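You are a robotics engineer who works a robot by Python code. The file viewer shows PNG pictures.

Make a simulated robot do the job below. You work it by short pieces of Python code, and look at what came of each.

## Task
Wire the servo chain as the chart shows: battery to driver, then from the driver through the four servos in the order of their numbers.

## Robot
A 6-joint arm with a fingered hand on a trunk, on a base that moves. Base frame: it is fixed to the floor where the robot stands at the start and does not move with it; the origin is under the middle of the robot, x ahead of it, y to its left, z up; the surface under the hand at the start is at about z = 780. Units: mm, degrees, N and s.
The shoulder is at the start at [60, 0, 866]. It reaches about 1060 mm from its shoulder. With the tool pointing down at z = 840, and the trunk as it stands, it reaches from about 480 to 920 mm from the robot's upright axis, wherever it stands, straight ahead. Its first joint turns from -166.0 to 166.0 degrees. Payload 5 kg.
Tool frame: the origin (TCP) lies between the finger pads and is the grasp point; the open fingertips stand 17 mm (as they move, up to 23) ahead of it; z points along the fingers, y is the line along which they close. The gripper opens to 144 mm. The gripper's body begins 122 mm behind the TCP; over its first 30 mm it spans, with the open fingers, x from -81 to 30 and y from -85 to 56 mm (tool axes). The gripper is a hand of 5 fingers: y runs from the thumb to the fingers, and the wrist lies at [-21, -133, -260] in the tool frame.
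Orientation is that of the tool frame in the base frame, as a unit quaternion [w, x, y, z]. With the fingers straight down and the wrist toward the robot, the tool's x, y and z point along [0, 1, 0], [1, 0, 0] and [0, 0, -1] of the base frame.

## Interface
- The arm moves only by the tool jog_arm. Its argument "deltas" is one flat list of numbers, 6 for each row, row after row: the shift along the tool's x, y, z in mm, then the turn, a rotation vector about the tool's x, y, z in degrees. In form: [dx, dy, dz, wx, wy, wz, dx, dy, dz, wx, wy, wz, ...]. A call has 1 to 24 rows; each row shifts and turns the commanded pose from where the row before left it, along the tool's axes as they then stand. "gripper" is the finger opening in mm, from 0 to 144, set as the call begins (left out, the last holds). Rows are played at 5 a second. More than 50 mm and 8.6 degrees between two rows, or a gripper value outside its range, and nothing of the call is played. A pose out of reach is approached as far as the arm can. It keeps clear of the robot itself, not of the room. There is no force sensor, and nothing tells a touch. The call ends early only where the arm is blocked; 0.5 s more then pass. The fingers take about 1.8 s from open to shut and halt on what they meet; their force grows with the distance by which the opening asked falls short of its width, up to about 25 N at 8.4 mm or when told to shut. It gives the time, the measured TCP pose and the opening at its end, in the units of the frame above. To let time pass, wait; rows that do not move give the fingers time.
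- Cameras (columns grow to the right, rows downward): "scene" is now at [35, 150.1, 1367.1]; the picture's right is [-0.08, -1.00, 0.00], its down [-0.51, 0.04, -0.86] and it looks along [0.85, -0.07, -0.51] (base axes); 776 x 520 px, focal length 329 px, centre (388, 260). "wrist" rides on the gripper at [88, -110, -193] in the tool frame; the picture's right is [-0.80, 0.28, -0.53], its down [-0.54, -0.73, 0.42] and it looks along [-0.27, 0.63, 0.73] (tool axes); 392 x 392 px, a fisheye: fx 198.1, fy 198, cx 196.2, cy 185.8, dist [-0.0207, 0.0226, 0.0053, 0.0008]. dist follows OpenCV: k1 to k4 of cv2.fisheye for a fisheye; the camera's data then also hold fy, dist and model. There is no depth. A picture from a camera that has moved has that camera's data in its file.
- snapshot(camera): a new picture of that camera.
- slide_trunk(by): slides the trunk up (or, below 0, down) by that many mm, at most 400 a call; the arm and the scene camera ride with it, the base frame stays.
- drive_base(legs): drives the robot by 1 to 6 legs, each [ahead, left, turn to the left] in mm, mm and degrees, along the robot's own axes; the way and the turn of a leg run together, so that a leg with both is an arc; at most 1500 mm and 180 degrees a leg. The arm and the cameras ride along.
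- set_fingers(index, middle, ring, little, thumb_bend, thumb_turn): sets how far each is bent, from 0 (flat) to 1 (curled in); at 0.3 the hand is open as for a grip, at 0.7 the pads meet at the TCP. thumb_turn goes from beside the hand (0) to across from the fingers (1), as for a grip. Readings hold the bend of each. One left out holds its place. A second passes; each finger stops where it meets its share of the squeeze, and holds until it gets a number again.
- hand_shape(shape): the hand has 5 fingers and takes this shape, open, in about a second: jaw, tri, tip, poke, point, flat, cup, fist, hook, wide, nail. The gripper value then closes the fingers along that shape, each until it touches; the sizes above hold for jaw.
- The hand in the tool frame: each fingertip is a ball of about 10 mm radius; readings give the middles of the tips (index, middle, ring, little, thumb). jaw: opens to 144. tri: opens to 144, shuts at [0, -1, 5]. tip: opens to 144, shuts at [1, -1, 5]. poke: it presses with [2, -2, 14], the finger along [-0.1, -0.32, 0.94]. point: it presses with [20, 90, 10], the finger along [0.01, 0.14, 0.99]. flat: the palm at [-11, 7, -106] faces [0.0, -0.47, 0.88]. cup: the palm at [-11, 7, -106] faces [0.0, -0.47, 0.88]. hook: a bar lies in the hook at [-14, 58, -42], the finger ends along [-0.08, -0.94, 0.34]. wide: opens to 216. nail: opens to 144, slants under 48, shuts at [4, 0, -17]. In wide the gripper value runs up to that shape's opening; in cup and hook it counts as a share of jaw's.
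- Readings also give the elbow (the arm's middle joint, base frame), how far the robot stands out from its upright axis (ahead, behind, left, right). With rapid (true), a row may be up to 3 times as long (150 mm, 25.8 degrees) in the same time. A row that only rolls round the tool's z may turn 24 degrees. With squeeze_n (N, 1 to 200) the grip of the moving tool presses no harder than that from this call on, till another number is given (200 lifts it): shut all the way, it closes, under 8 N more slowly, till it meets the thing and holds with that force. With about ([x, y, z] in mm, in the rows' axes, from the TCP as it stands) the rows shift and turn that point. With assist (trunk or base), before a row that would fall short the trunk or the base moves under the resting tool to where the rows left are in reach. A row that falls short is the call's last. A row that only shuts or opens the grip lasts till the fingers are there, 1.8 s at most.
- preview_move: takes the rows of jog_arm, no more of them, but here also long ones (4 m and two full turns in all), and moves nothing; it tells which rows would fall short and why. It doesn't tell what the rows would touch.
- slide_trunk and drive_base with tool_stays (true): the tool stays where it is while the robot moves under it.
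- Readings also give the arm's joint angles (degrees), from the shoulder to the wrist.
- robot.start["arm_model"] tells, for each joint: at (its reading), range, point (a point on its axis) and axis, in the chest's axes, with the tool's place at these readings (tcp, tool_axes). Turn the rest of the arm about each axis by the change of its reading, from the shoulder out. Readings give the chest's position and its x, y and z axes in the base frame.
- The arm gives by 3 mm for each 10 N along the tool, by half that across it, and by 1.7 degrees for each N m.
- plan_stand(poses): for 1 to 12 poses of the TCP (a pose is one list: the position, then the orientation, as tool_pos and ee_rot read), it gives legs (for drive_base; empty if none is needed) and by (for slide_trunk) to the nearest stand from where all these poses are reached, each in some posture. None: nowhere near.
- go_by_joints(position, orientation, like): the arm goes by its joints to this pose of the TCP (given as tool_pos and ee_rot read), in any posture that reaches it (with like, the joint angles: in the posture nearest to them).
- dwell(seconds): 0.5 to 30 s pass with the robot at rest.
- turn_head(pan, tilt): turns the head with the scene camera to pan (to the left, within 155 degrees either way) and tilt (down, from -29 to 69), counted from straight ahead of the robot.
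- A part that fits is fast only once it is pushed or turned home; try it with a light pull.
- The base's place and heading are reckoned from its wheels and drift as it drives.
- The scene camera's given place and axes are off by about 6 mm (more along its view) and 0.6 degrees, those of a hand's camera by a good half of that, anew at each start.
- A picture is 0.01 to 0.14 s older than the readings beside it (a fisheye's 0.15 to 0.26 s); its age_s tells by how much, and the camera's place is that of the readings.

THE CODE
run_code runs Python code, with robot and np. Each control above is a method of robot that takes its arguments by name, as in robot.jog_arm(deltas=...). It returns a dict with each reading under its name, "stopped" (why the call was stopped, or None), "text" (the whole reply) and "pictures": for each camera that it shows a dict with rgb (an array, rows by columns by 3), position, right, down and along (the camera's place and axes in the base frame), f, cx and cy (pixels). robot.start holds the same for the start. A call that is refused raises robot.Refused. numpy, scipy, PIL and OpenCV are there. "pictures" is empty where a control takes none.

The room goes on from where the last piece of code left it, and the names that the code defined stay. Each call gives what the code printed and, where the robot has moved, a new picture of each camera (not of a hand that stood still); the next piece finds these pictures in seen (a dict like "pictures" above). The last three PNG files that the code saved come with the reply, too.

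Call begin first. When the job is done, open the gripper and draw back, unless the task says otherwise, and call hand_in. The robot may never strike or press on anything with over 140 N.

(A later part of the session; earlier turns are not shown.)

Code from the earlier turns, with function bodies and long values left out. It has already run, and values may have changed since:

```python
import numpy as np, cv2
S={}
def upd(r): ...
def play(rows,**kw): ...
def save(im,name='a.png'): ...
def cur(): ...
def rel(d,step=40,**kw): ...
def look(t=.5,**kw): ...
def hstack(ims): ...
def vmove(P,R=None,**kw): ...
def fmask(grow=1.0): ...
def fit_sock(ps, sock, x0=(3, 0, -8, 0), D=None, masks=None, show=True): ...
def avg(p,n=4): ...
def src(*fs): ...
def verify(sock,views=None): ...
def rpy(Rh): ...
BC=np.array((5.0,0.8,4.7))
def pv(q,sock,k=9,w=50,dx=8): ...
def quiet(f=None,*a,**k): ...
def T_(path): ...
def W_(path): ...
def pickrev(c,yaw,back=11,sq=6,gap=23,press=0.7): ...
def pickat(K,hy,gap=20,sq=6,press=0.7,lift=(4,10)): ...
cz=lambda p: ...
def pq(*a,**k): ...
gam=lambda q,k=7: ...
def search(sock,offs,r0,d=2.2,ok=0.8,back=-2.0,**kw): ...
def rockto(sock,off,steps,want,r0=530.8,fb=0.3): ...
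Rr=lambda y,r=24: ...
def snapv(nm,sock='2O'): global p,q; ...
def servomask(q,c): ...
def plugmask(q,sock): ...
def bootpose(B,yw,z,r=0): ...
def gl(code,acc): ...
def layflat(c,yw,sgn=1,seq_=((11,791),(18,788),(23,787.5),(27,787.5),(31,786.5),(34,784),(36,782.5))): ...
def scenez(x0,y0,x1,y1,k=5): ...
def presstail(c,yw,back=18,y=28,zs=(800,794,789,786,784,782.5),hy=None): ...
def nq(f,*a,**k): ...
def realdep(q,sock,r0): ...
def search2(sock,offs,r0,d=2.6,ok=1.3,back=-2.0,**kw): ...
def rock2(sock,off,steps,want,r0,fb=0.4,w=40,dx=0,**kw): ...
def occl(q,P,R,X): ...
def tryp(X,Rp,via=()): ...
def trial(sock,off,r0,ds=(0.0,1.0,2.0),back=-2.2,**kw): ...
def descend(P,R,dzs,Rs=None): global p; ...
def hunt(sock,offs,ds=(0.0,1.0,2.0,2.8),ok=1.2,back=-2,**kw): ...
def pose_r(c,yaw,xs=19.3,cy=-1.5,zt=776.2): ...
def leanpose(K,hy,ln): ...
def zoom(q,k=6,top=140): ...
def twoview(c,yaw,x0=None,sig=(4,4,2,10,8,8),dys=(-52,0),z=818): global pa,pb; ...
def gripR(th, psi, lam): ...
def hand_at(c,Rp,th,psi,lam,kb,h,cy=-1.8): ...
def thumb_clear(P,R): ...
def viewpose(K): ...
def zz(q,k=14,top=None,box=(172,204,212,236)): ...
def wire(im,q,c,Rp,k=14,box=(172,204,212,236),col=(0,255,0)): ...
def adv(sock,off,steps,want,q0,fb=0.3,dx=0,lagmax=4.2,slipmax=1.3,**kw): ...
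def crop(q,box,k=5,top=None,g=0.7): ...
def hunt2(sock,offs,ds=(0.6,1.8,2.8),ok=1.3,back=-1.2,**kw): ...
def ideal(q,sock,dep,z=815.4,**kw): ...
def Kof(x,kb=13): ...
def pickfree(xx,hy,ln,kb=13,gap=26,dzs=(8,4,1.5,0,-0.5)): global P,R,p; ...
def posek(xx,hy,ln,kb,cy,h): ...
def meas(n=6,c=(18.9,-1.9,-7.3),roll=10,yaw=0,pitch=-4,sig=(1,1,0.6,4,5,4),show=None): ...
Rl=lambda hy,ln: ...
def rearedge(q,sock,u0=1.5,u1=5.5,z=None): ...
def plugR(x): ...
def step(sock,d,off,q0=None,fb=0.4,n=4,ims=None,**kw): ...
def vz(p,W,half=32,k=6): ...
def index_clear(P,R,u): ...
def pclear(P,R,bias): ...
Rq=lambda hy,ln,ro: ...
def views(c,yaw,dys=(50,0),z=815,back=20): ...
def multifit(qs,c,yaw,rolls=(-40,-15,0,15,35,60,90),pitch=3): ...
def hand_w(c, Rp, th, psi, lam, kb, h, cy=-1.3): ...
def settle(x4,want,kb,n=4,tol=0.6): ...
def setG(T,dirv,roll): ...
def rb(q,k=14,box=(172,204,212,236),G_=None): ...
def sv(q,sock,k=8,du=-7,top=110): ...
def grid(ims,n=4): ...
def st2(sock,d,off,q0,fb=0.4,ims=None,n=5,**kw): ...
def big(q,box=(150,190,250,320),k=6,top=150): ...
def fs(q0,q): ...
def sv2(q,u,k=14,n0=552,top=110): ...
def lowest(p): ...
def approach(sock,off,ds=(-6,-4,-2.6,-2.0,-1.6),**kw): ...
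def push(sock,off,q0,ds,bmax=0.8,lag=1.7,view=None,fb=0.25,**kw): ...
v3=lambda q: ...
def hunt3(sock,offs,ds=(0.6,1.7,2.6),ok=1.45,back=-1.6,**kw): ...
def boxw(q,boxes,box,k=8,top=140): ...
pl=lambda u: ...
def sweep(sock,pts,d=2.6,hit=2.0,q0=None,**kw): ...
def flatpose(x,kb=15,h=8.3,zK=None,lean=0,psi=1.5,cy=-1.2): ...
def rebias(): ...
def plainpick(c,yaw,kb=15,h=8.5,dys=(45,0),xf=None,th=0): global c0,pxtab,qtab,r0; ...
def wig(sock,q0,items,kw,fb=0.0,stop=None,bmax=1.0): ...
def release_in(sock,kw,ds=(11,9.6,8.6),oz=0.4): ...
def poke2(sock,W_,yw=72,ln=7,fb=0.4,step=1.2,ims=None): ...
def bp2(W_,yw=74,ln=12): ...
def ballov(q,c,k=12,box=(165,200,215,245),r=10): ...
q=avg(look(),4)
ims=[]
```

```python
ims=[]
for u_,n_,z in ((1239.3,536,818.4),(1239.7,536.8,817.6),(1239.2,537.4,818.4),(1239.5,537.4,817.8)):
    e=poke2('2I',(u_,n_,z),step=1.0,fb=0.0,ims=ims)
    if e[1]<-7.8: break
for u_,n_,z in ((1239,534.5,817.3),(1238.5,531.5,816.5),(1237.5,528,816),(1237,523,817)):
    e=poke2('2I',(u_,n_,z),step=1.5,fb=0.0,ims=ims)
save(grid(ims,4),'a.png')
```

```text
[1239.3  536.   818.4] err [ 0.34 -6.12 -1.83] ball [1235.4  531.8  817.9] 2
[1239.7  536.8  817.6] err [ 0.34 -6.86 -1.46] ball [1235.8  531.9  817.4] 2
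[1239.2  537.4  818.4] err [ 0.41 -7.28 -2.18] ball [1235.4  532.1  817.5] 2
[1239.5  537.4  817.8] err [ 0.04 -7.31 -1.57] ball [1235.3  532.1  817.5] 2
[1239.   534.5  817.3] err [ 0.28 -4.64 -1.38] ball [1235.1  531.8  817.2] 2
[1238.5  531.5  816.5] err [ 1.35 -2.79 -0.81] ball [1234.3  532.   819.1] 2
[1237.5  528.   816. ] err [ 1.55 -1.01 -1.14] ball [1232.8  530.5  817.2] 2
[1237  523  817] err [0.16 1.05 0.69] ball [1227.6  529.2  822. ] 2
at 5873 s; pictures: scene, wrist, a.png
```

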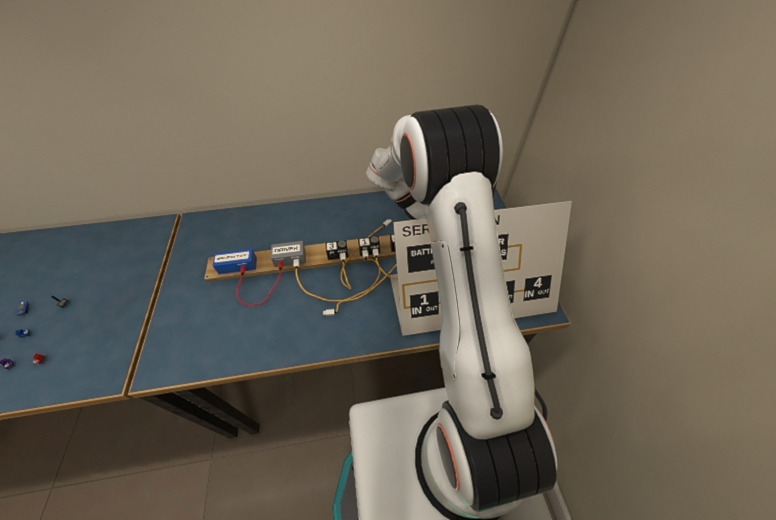

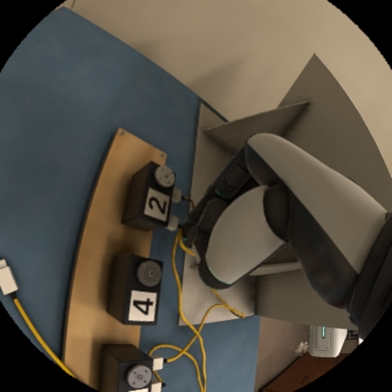

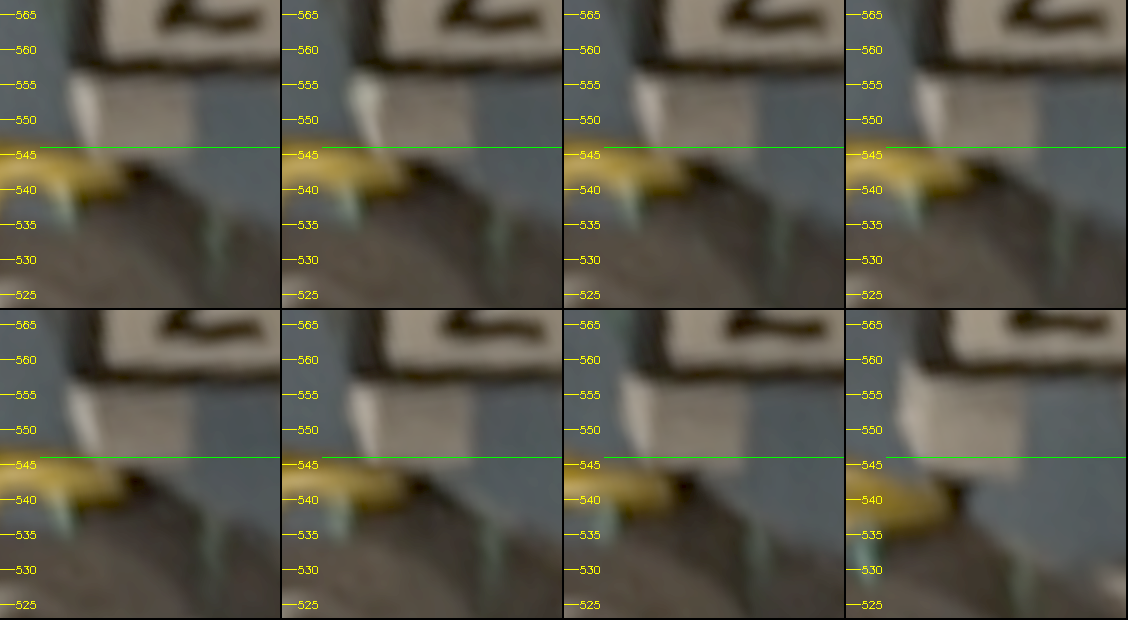

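```python
p=look(); q=avg(p,6); print(S['r']['fingertips'],{k:S['r'][k] for k in S['r'] if k not in ('pictures','text','fingertips') and ('fing' in k or 'bend' in k or 'grip' in k)})
print(S['r']['text'][:900])
save(hstack([ballov(q,BC,k=10,box=(155,190,225,260))]),'a.png')
```

```text
[[5.5, -7.1, 1.1], [-13.3, -4.8, -66.5], [-34.4, -9.4, -77.4], [-52.6, -11.5, -88.5], [9.3, -4.8, -57.4]] {'finger_gap': 0.1, 'bend': [0.73, 0.93, 0.95, 0.96, 1.0, 1.0]}
t: 5873.8
tool_pos: [1340.8, -92.1, 822.8]
ee_rot: [0.043, 0.918, 0.382, -0.097]
finger_gap: 0.1
shape: poke
bend: [0.73, 0.93, 0.95, 0.96, 1.0, 1.0]
fingertips: [[5.5, -7.1, 1.1], [-13.3, -4.8, -66.5], [-34.4, -9.4, -77.4], [-52.6, -11.5, -88.5], [9.3, -4.8, -57.4]]
joint angles: [-2.8, 42.5, 0.0, 91.5, -57.7, 88.0, 97.4]
elbow: [1137.9, -266.6, 1340.7]
trunk travel left (down, up): [-514.0, 76.0]
robot x, y, heading: [996.5, -564.4, 62.7]
stands out: [758.0, 319.0, 319.0, 319.0]
chest position: [998.0, -563.4, 1104.7]
chest axes: [[0.4586, 0.8886, -0.0013], [-0.8886, 0.4586, -0.0004], [0.0003, 0.0014, 1.0]]
head pan, tilt: [-10.0, 52.1]
at 5874 s; pictures: scene, wrist, a.png
```

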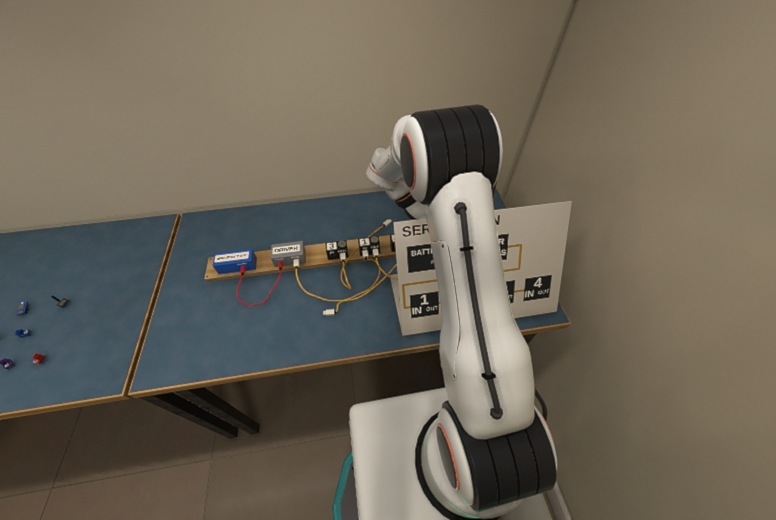

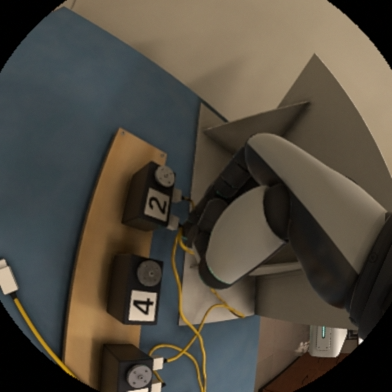

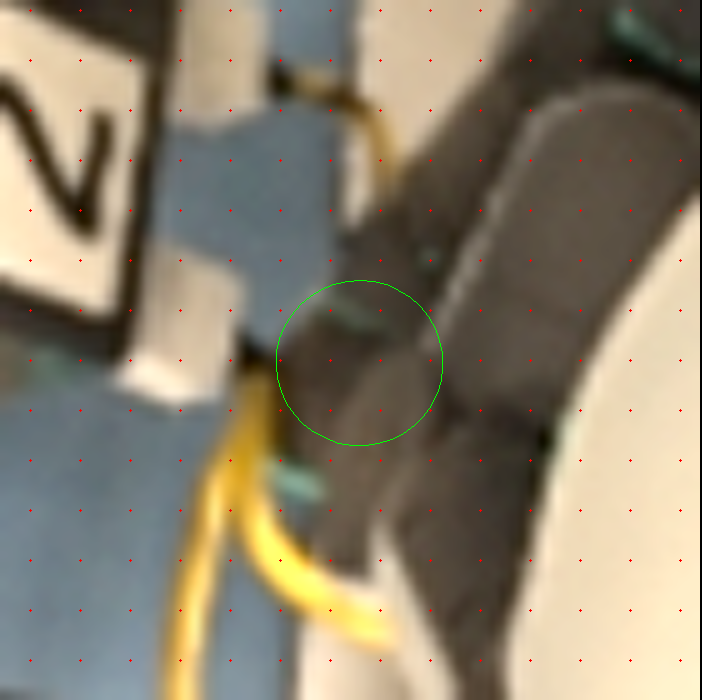

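```python
with quiet():
    vmove(*bp2((1240,519,818)),step=2); vmove(*bp2((1243,519,832)),step=3); vmove(*bp2((1250,522,842)),step=4)
    play([[0]*6],squeeze_n=200)
upd(robot.hand_shape(shape='poke')); p=rebias(); q=avg(p,6); print(S['r']['fingertips'],S['r']['bend'])
for sk in ('2I','2O'): fit_sock([q],sk,x0=(6,0,0,0),masks=[fmask(2)])
save(hstack([pv(q,'2I',dx=15,w=70,k=9),ballov(q,BC,k=7,box=(150,185,225,250))]),'a.png')
src(fit_sock)
```

```text
[[2.5, 1.1, 3.9], [-13.3, -4.8, -66.5], [-34.4, -9.4, -77.4], [-52.6, -11.5, -88.5], [8.4, -3.3, -57.7]] [0.71, 0.93, 0.95, 0.96, 1.0, 1.0]
2I depth 5.46 yaw -5.4 pitch -0.1 roll -1.1 off -0.08 -0.02
2O depth 6.07 yaw 5.1 pitch -1.1 roll 2.9 off 0.15 0.17
def fit_sock (ps, sock, x0=(3, 0, -8, 0), D=None, masks=None, show=True) :
    if_true D ->L38; D; L38:<DIM>; D=DIM; if_true masks ->L86; masks; L86:<([None]*len(ps))>; masks=([None]*len(ps)); ps_=<R=((Rz((90+x[1]))@Ry(x[2]))@Rx(x[3])); return (((SOCK[sock]+[x[4],0,x[5]])+(R[(None:None,0)]*(x[0]-D['nl']))),R)>; ms=[]; L128:<zip(ps,masks)>; _=next(zip(ps,masks)) else L650; p=_0; m=_1; mm=np.zeros((392, 392),np.uint8); s_=SOCK[sock]; if_false (p['position'][1]>566) ->L340; poly=[[(s_[0]-20),568,838],[(s_[0]+20),568,838],[(s_[0]+20),600,838],[(s_[0]-20),600,838]]; goto L464; L340:; poly=[[(s_[0]-20),568,821],[(s_[0]+20),568,821],[(s_[0]+20),568,838],[(s_[0]+20),600,838],[(s_[0]-20),600,838],[(s_[0]-20),568,838]]; L464:; cv2.fillPoly(mm,[proj(p,poly).astype(np.int32)],1); if_none m ->L628; goto L630; L628:<m>; L630:<False>; (mm>0)((m|False)); goto L128; L650:<ms.append>; ms.append; x=np.r_[(x0,0,0)].astype(float); L758:<range(3)>; it=next(range(3)) else L918; L798:<zip(ps,ms)>; _=next(zip(ps,ms)) else L856; p=_0; m=_1; goto L798; L856:<Obs(*[p]+*ps_(x)+*m+*D,**)>; Obs(*[p]+*ps_(x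)+*m+*D,**); SWAP; m=p; p=m; O=?; _=lsq(<L78:<O>; o=next(O) else L166; goto L78; L166:; (o.res(*ps_(x),**)/(3+(0.06*o.con))); o=np.concatenate; return ?[(np.r_(o),(x[3]/2),(x[4:None]/0.3))]; SWAP; SWAP; o=?; RERAISE>,x,(0.15, 0.7, 0.7, 0.7, 0.1, 0.1)); x=_0; r_=_1; cov=_2; goto L758; L918:; if_false show ->L1060; L970:<O>; o=next(O) else L1032; goto L970; L1032:<o.show(*ps_(x)+*9,**)>; o.show(*ps_(x)+*9,**); o=stack; ?(save(o),'f.png'); L1060:; print(sock,('depth %.2f yaw %.1f pitch %.1f roll %.1f off %.2f %.2f'%tuple(x))); return (ps_(x)+(x)); SWAP; SWAP; m=?; p=?; RERAISE; SWAP; SWAP; o=?; RERAISE
at 5879 s; pictures: scene, wrist, f.png, a.png
```

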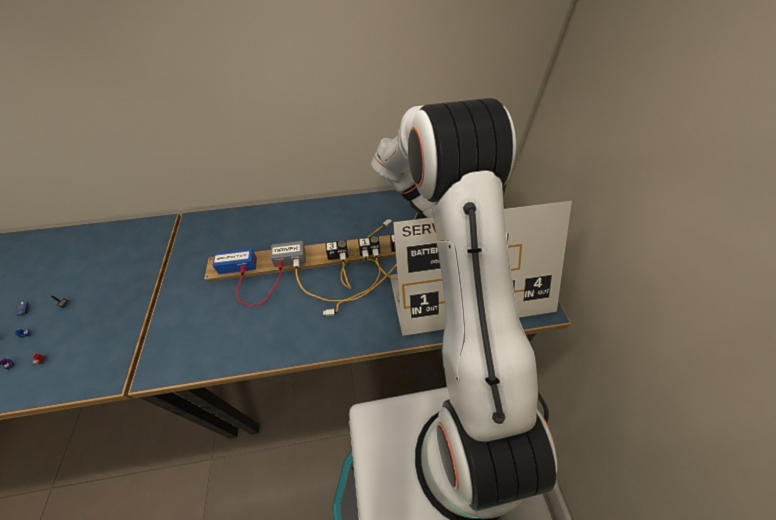

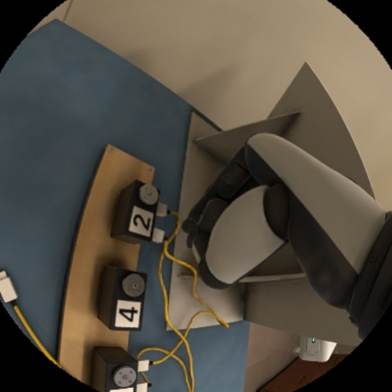

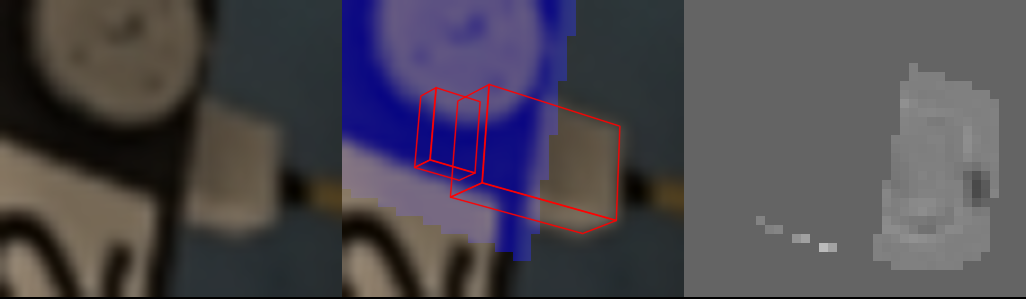

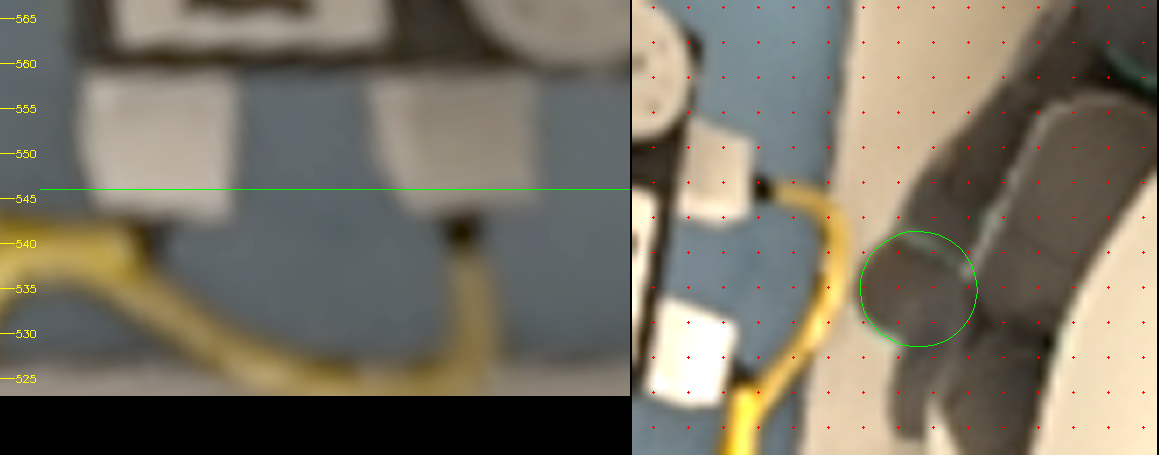

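```python
def pk(sock,W_,ims,fb=0.0,step=1.2,x0=None):
    P,R=bp2(W_,*PKO)
    with quiet(): vmove(P,R,step=step); p=look()
    e=p['Pv']-P; S['bias']=S['bias']+fb*np.clip(e,-0.8,0.8)*np.array([1,0,1]); q=avg(p,3)
    with quiet(): x=fit_sock([q],sock,x0=(6,0,0,0),masks=[PM],show=False)[2]
    print(np.round(W_,1),'err',e.round(1),'f',S['r']['fingertips'][0],p['nf'],'| d %.1f yaw %.1f pitch %.1f'%tuple(x[:3]))
    ims.append(pv(q,sock,dx=0,w=40,k=7)); return e,x
PKO=(74,12)
# mask of the poke finger and thumb in the wrist picture
PM=np.zeros((392,392),np.uint8); cv2.circle(PM,(191,226),10,1,-1); cv2.fillPoly(PM,[np.array([[186,216],[215,170],[300,170],[300,300],[188,300],[186,236]],np.int32)],1); PM=PM>0
ims=[]
with quiet(): vmove(*bp2((1268.8,520,836)),step=5); rebias()
for u_,n_,z in ((1268.8,520,826),(1268.8,520.5,819),(1268.8,523,815.3),(1268.6,526,815.2),(1268.3,528.5,815.2),(1267.8,530.5,815.4)):
    e,x=pk('2O',(u_,n_,z),ims,fb=0.5 if n_<527 else 0,step=2)
save(grid(ims,3),'a.png')
```

```text
[1268.8  520.   826. ] err [-0.2 -0.9 -0.5] f [3.8, 0.4, 3.7] 2 | d 4.7 yaw 5.5 pitch -5.2
[1268.8  520.5  819. ] err [-0.3 -1.   0.1] f [2.8, 1.4, 3.8] 2 | d 1.8 yaw 6.0 pitch -16.4
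[1268.8  523.   815.3] err [ 0.5 -1.4 -0.6] f [3.4, 1.3, 5.2] 2 | d -5.1 yaw 11.7 pitch -20.1
[1268.6  526.   815.2] err [ 0.2 -1.9  0.4] f [3.1, 1.1, 4.5] 2 | d 5.8 yaw 3.4 pitch -7.4
[1268.3  528.5  815.2] err [ 0.2 -4.3 -0.9] f [5.0, -7.9, 0.7] 2 | d 6.9 yaw -11.1 pitch -0.2
[1267.8  530.5  815.4] err [ 0.3 -4.7 -0.8] f [4.0, -6.2, 1.2] 2 | d 4.7 yaw -6.6 pitch -7.8
at 5891 s; pictures: scene, wrist, a.png
```

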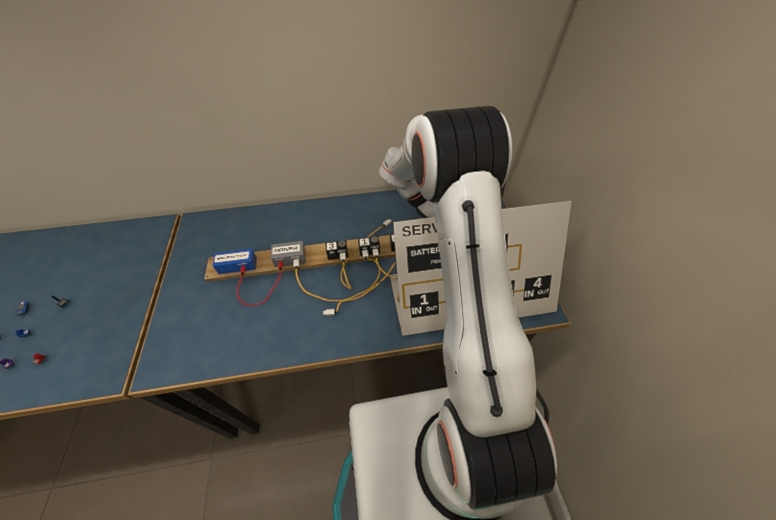

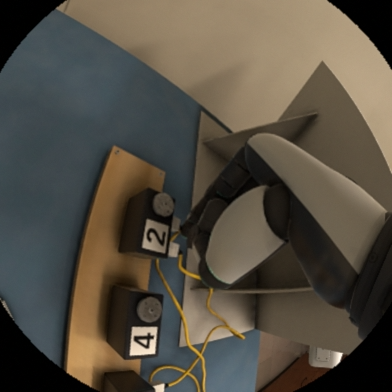

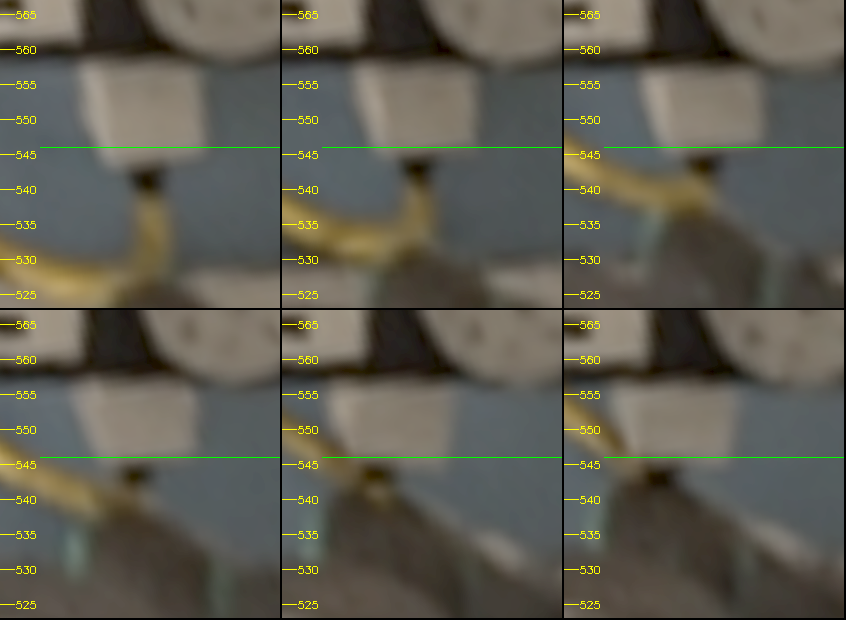

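```python
ims=[]
for u_,n_,z in ((1269.3,530.5,815.0),(1270.8,530.8,814.8),(1272,531.5,814.8)):
    e,x=pk('2O',(u_,n_,z),ims,step=1)
save(grid(ims,3),'a.png'); q=avg(look(),4); f=np.array(S['r']['fingertips'][0]); save(ballov(q,f+[1.3,-0.5,-0.5]),'b.png')
```

```text
[1269.3  530.5  815. ] err [-0.1 -3.3 -0.8] f [3.4, -4.5, 2.6] 2 | d -17.9 yaw 6.9 pitch -23.5
[1270.8  530.8  814.8] err [ 0.4 -4.8 -1.1] f [5.1, -5.6, 1.8] 2 | d -6.1 yaw 5.2 pitch -19.7
[1272.   531.5  814.8] err [ 1.  -6.  -1.3] f [5.4, -7.0, 1.0] 2 | d 4.8 yaw 0.9 pitch -8.9
at 5895 s; pictures: scene, wrist, a.png, b.png
```

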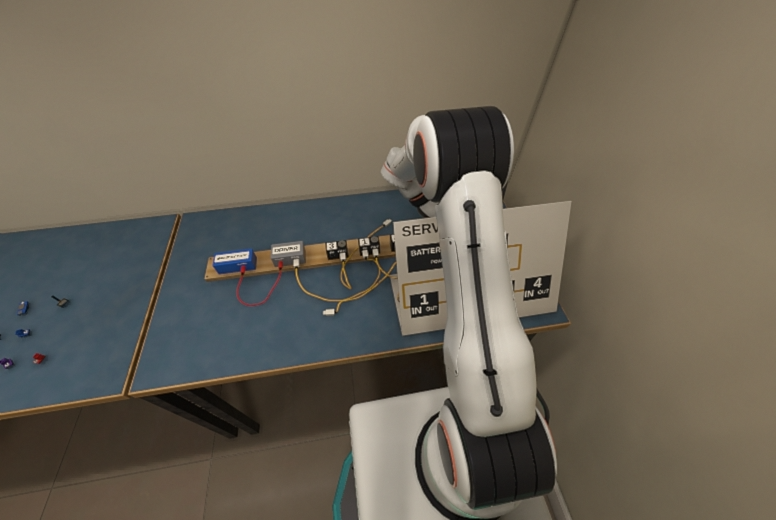

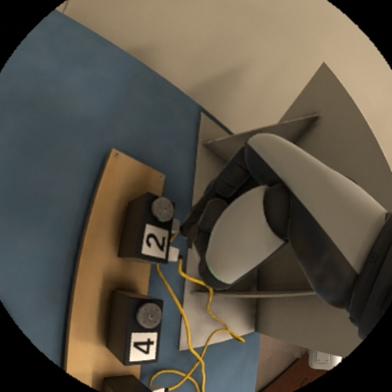

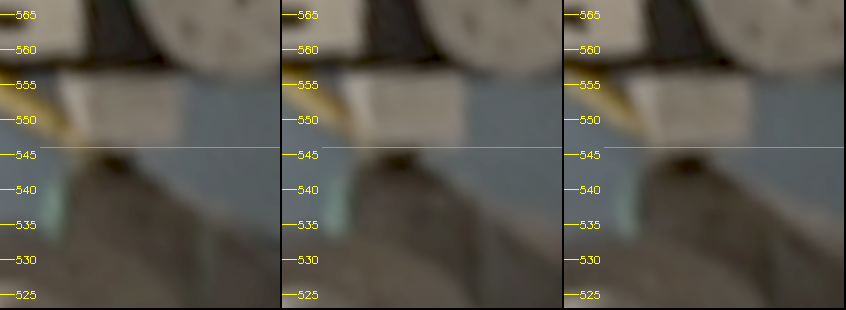

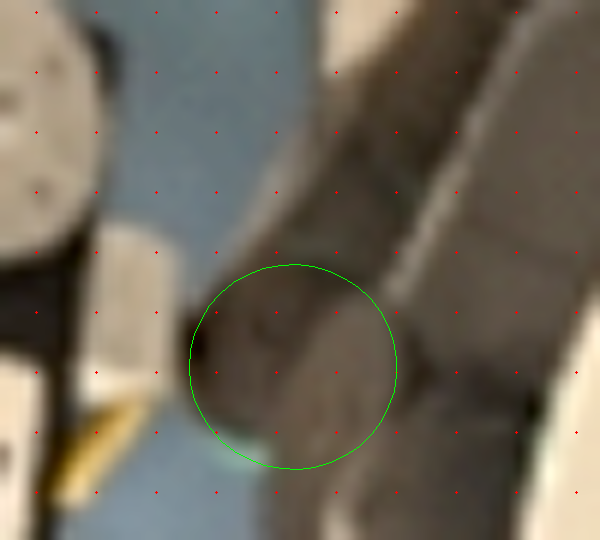

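```python
ims=[]
e,x=pk('2O',(1272.4,531.7,814.9),ims,step=1)
with quiet(): vmove(*bp2((1274.5,516,814.5)),step=30)
e,x=pk('2O',(1274.5,517,816),ims,step=3)
with quiet(): vmove(*bp2((1272,519,832)),step=4); vmove(*bp2((1250,522,842)),step=5)
p=rebias(); q=avg(p,6); print(S['r']['fingertips'][0],S['r']['bend'])
for sk in ('2I','2O'): fit_sock([q],sk,x0=(6,0,0,0),masks=[fmask(2)])
save(hstack([pv(q,'2I',dx=15,w=70,k=7)]+ims),'a.png')
```

```text
[1272.4  531.7  814.9] err [ 0.7 -6.2 -1.3] f [5.4, -7.0, 1.0] 2 | d 5.4 yaw 0.5 pitch -7.1
[1274.5  517.   816. ] err [ 1.2 -1.1  0.2] f [5.6, -8.3, 1.3] 2 | d 5.2 yaw 1.0 pitch -10.2
[3.8, -1.8, 4.6] [0.71, 0.93, 0.95, 0.96, 1.0, 1.0]
2I depth 4.19 yaw -4.5 pitch -6.2 roll 1.9 off 0.12 0.13
2O depth 6.32 yaw 0.2 pitch -8.1 roll 1.7 off 0.10 0.11
at 5901 s; pictures: scene, wrist, f.png, a.png
```

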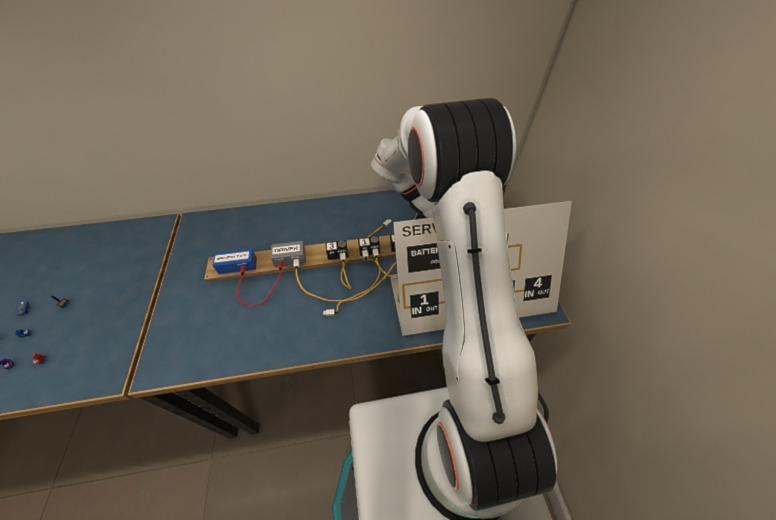

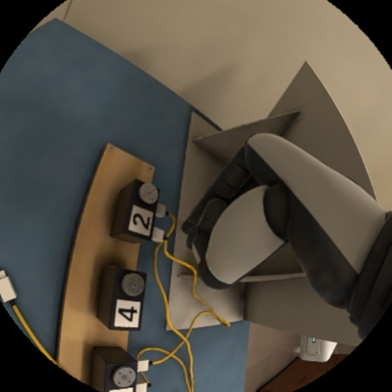

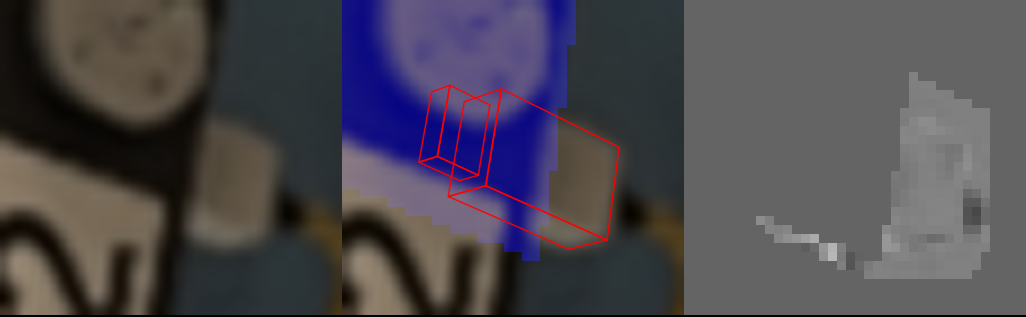

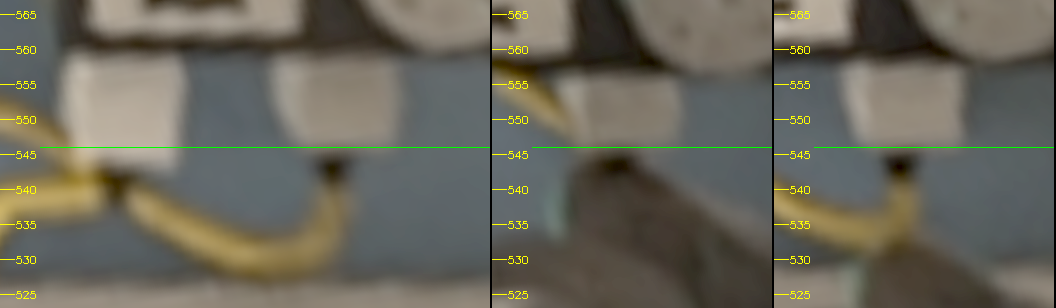

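```python
upd(robot.set_fingers(index=0.71)); fs=[]
for i in range(3):
    with quiet(): rel((0,0,1 if i%2 else -1),step=2); p=look()
    fs.append(S['r']['fingertips'][0])
print(fs,S['r']['bend'],S['r']['fingertips'],S['r'].get('shape'))
f=np.mean(fs,0); q=avg(p,5)
save(hstack([ballov(q,f+[1.3,-0.5,-0.5],k=9,box=(160,185,225,250)),ballov(q,BC,k=9,box=(160,185,225,250))]),'a.png')
```

```text
[[8.9, 11.7, 7.2], [8.5, 5.3, 4.5], [8.5, 5.3, 4.5]] [0.71, 0.93, 0.95, 0.96, 1.0, 1.0] [[8.5, 5.3, 4.5], [-13.3, -4.8, -66.5], [-34.4, -9.4, -77.4], [-52.6, -11.5, -88.5], [9.2, -3.7, -58.4]] fingers
at 5906 s; pictures: scene, wrist, a.png
```

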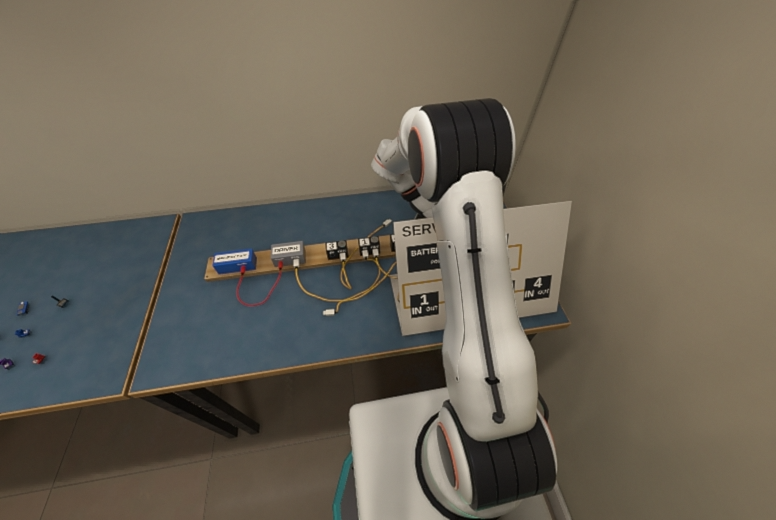

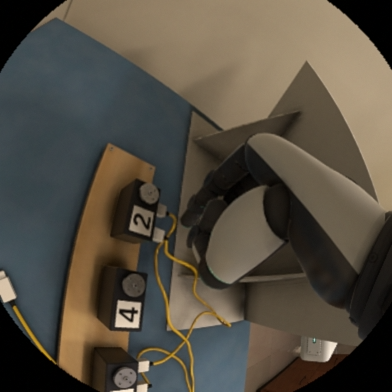

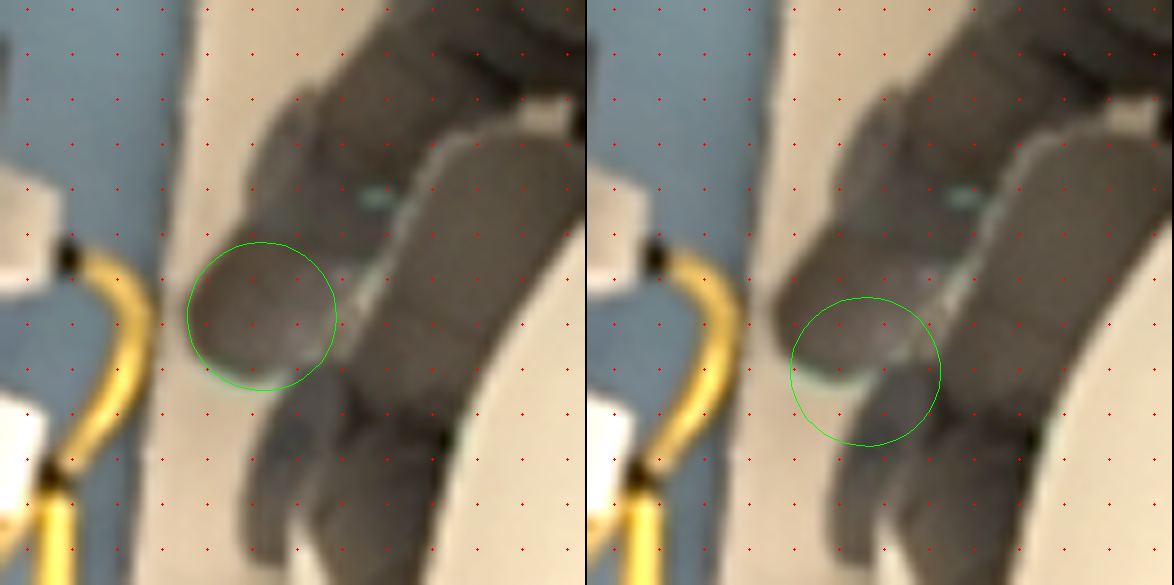

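```python
BC2=np.array([9.9,7.4,4.8])
def bp2(W_,yw=74,ln=12):
    R=Rl(yw,ln); return np.array(W_,float)-R@BC2,R
PKO=(80,12)
print([pclear(*bp2(W1,*PKO),S['bias'])[1] for W1 in ((1233,523,836),(1233,523,813.5),(1236,535,815.5))])
def pk(sock,W_,ims,fb=0.0,step=1.2):
    P,R=bp2(W_,*PKO)
    with quiet(): vmove(P,R,step=step,astep=3); p=look()
    e=p['Pv']-P; S['bias']=S['bias']+fb*np.clip(e,-0.8,0.8)*np.array([1,0,1]); q=avg(p,3)
    print(np.round(W_,1),'err',e.round(1),'f',S['r']['fingertips'][0],p['nf'])
    ims.append(pv(q,sock,dx=0,w=40,k=7)); return e
ims=[]
with quiet(): vmove(*bp2((1233,524,836),*PKO),step=5,astep=3); rebias()
for u_,n_,z in ((1233,523,826),(1233,523,818),(1233,524.5,813.6),(1233,526.5,813.4),(1233.3,528.3,813.5),(1234,530,814)):
    e=pk('2I',(u_,n_,z),ims,fb=0.5 if n_<526 else 0,step=2)
save(grid(ims,3),'a.png'); save(ballov(avg(look(),3),BC2),'b.png')
```

```text
[{'chart': (19, 'palm')}, {'board': (22, 'knuckles'), 'chart': (14, 'palm')}, {'board': (15, 'knuckles')}]
[1233  523  826] err [ 0.7 -0.1  0.9] f [8.5, 5.3, 4.5] 3
[1233  523  818] err [-0.3 -0.4  0. ] f [8.5, 5.3, 4.5] 3
[1233.   524.5  813.6] err [0.1 1.  1.1] f [8.5, 5.3, 4.5] 2
[1233.   526.5  813.4] err [-0.4  1.2  0.2] f [9.7, 6.8, 4.6] 2
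[1233.3  528.3  813.5] err [-0.7 -0.  -0. ] f [9.0, 3.5, 4.4] 2
[1234  530  814] err [-0.3 -1.3 -1.3] f [8.7, 3.4, 3.9] 2
at 5917 s; pictures: scene, wrist, a.png, b.png
```

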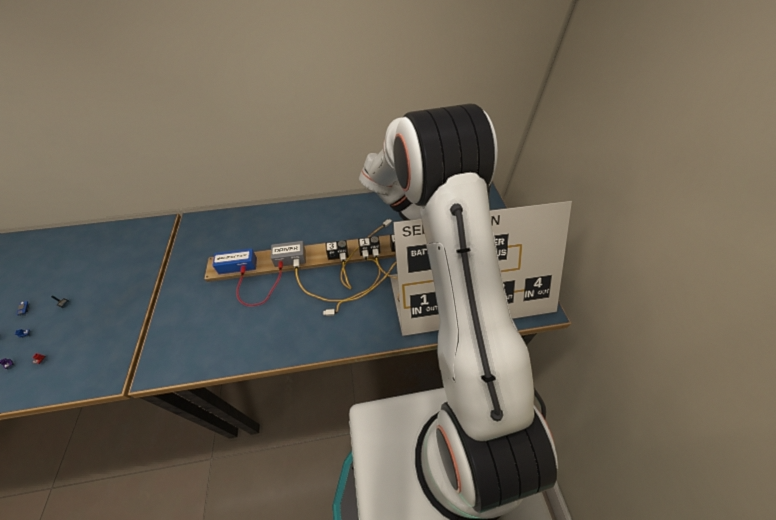

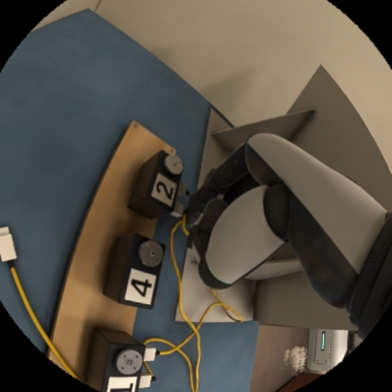

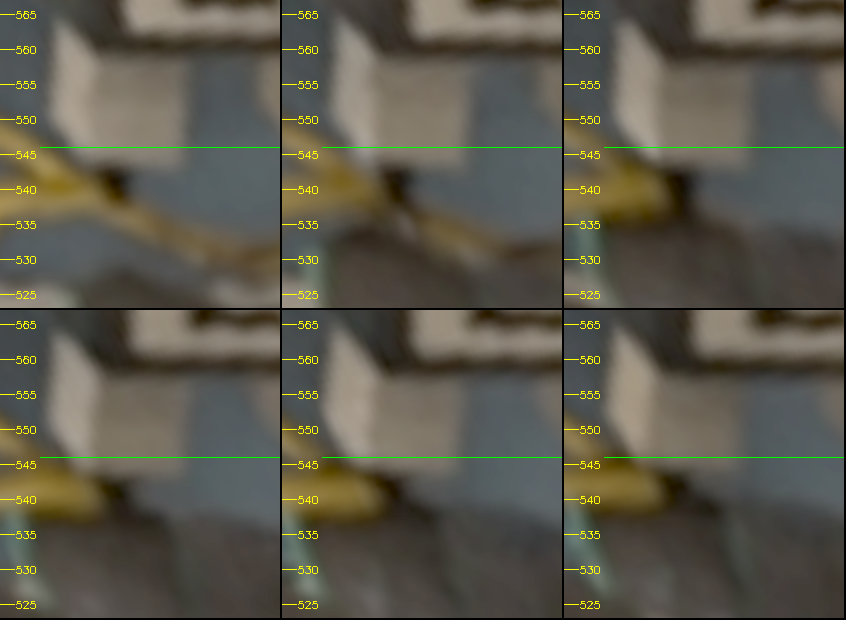

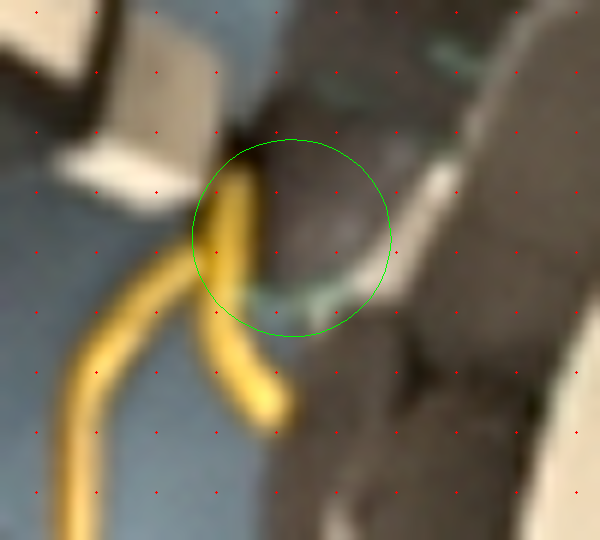

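```python
ims=[]
for u_,n_,z in ((1234.6,531.5,815),(1235,533,816),(1235.2,534.5,816.8),(1235.2,536,817.2)):
    e=pk('2I',(u_,n_,z),ims,step=1)
    if e[1]<-6.5: break
save(grid(ims,4),'a.png'); save(ballov(avg(look(),3),BC2),'b.png')
```

```text
[1234.6  531.5  815. ] err [-0.2 -1.2 -0.6] f [7.7, 5.7, 3.5] 2
[1235  533  816] err [ 0.6 -3.2 -1.1] f [9.3, 7.9, 5.1] 2
[1235.2  534.5  816.8] err [ 0.3 -2.4 -1.3] f [7.3, 8.3, 3.9] 2
[1235.2  536.   817.2] err [-0.2 -3.8 -2.2] f [8.2, 6.2, 3.4] 2
at 5924 s; pictures: scene, wrist, a.png, b.png
```

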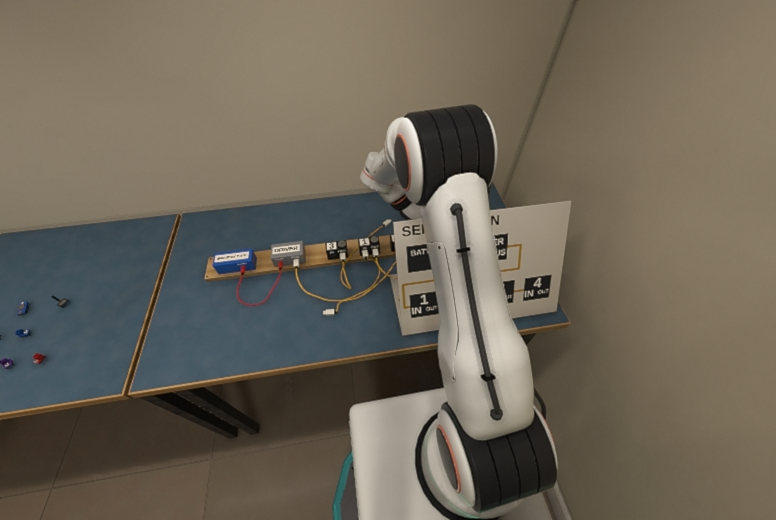

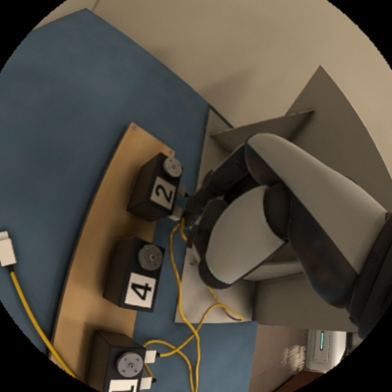

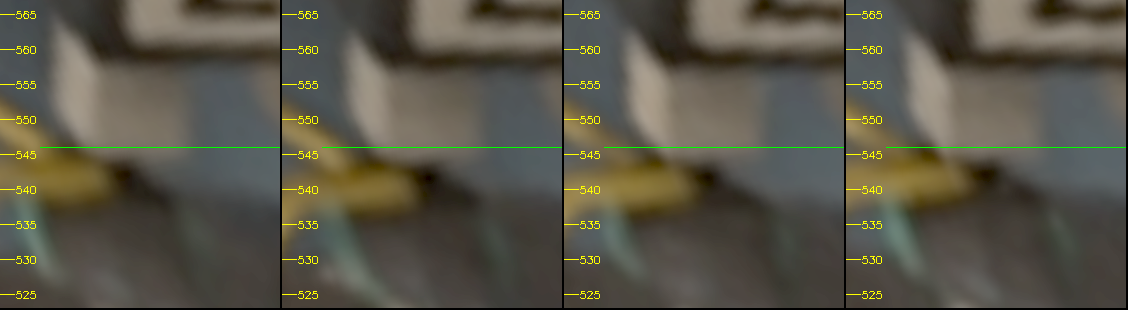

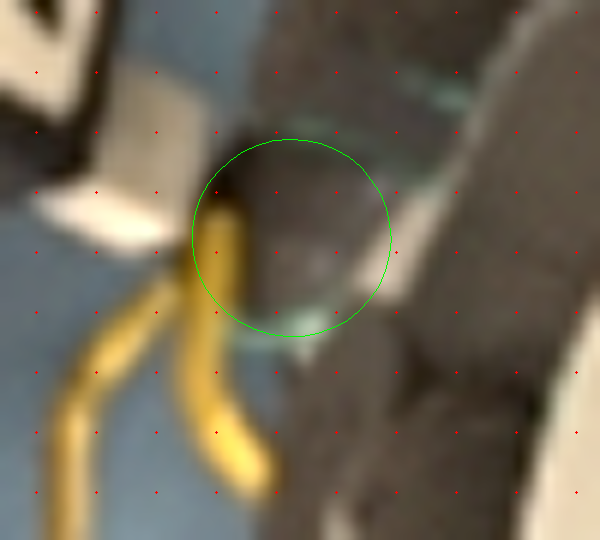

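```python
ims=[]
for u_,n_,z in ((1235.2,537.3,817.2),(1235.0,538.5,817.8),(1235.4,539.5,817.2),(1235.1,540,817.8)):
    e=pk('2I',(u_,n_,z),ims,step=1)
    if e[1]<-6.6: break
with quiet(): vmove(*bp2((1235.4,524,815.8),*PKO),step=30)
e=pk('2I',(1235.4,524,816),ims,step=3)
with quiet(): vmove(*bp2((1236,524,836),*PKO),step=4)
e=pk('2I',(1240,526,846),ims,step=4)
save(grid(ims,3),'a.png')
```

```text
[1235.2  537.3  817.2] err [ 1.  -6.5 -2. ] f [9.3, 8.2, 5.2] 2
[1235.   538.5  817.8] err [ 0.9 -6.8 -2.3] f [7.9, 6.4, 4.5] 2
[1235.4  524.   816. ] err [-0.4  1.  -0.7] f [8.7, 6.2, 3.8] 2
[1240  526  846] err [-0.4  0.2 -0.3] f [8.7, 6.2, 3.8] 3
at 5932 s; pictures: scene, wrist, a.png
```

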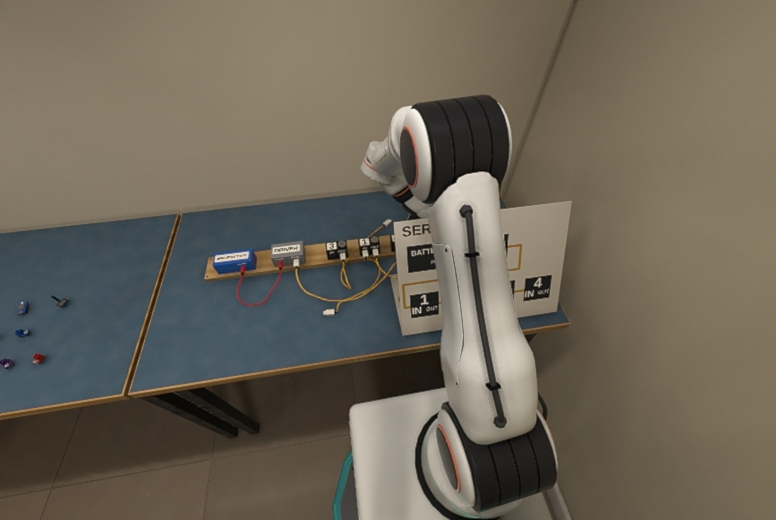

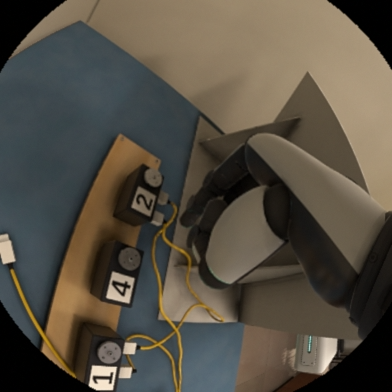

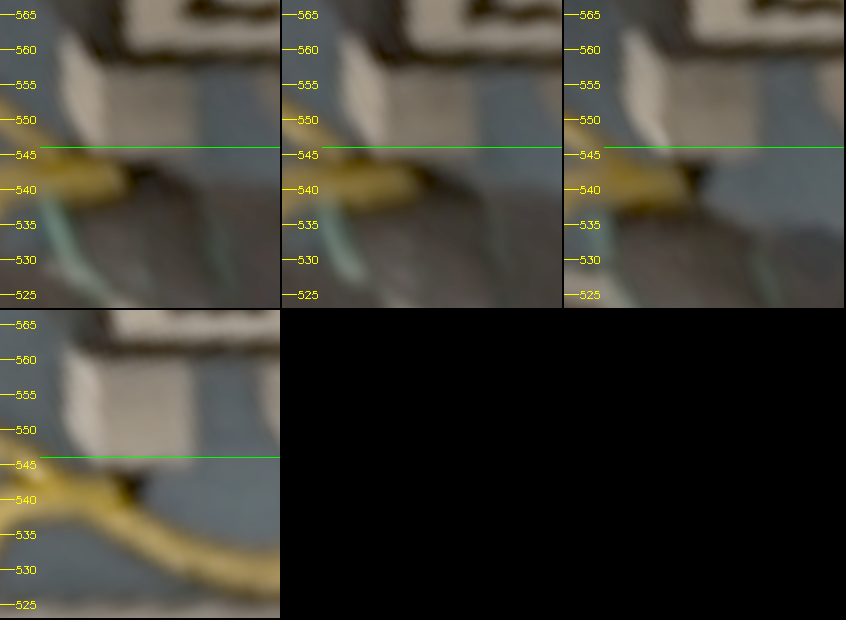

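```python
with quiet():
    vmove(*bp2((1240,545,872),*PKO),step=8); vmove(np.array([1250,580,892.]),Rl(95,5),step=12,astep=5)
upd(robot.hand_shape(shape='nail'))
with quiet(): play([[0]*6]*3,gripper=23,squeeze_n=200); rebias()
def ver2(s1,s2):
    with quiet(): x,ps=verify(s1)
    for sk in (s1,s2):
        if sk: fit_sock(ps,sk,x0=(7,0,0,0),masks=[fmask(2)]*len(ps),show=False)
    save(hstack([pv(p_,s1,dx=15,w=66,k=6) for p_ in ps]),'b.png'); return ps
ps=ver2('2I','2O')
```

```text
2I depth 6.86 yaw 0.2 pitch 1.1 roll 1.7 off -0.70 0.68
2O depth 6.70 yaw 0.1 pitch -3.9 roll 2.5 off -0.60 0.32
at 5945 s; pictures: scene, wrist, f.png, a.png, b.png
```

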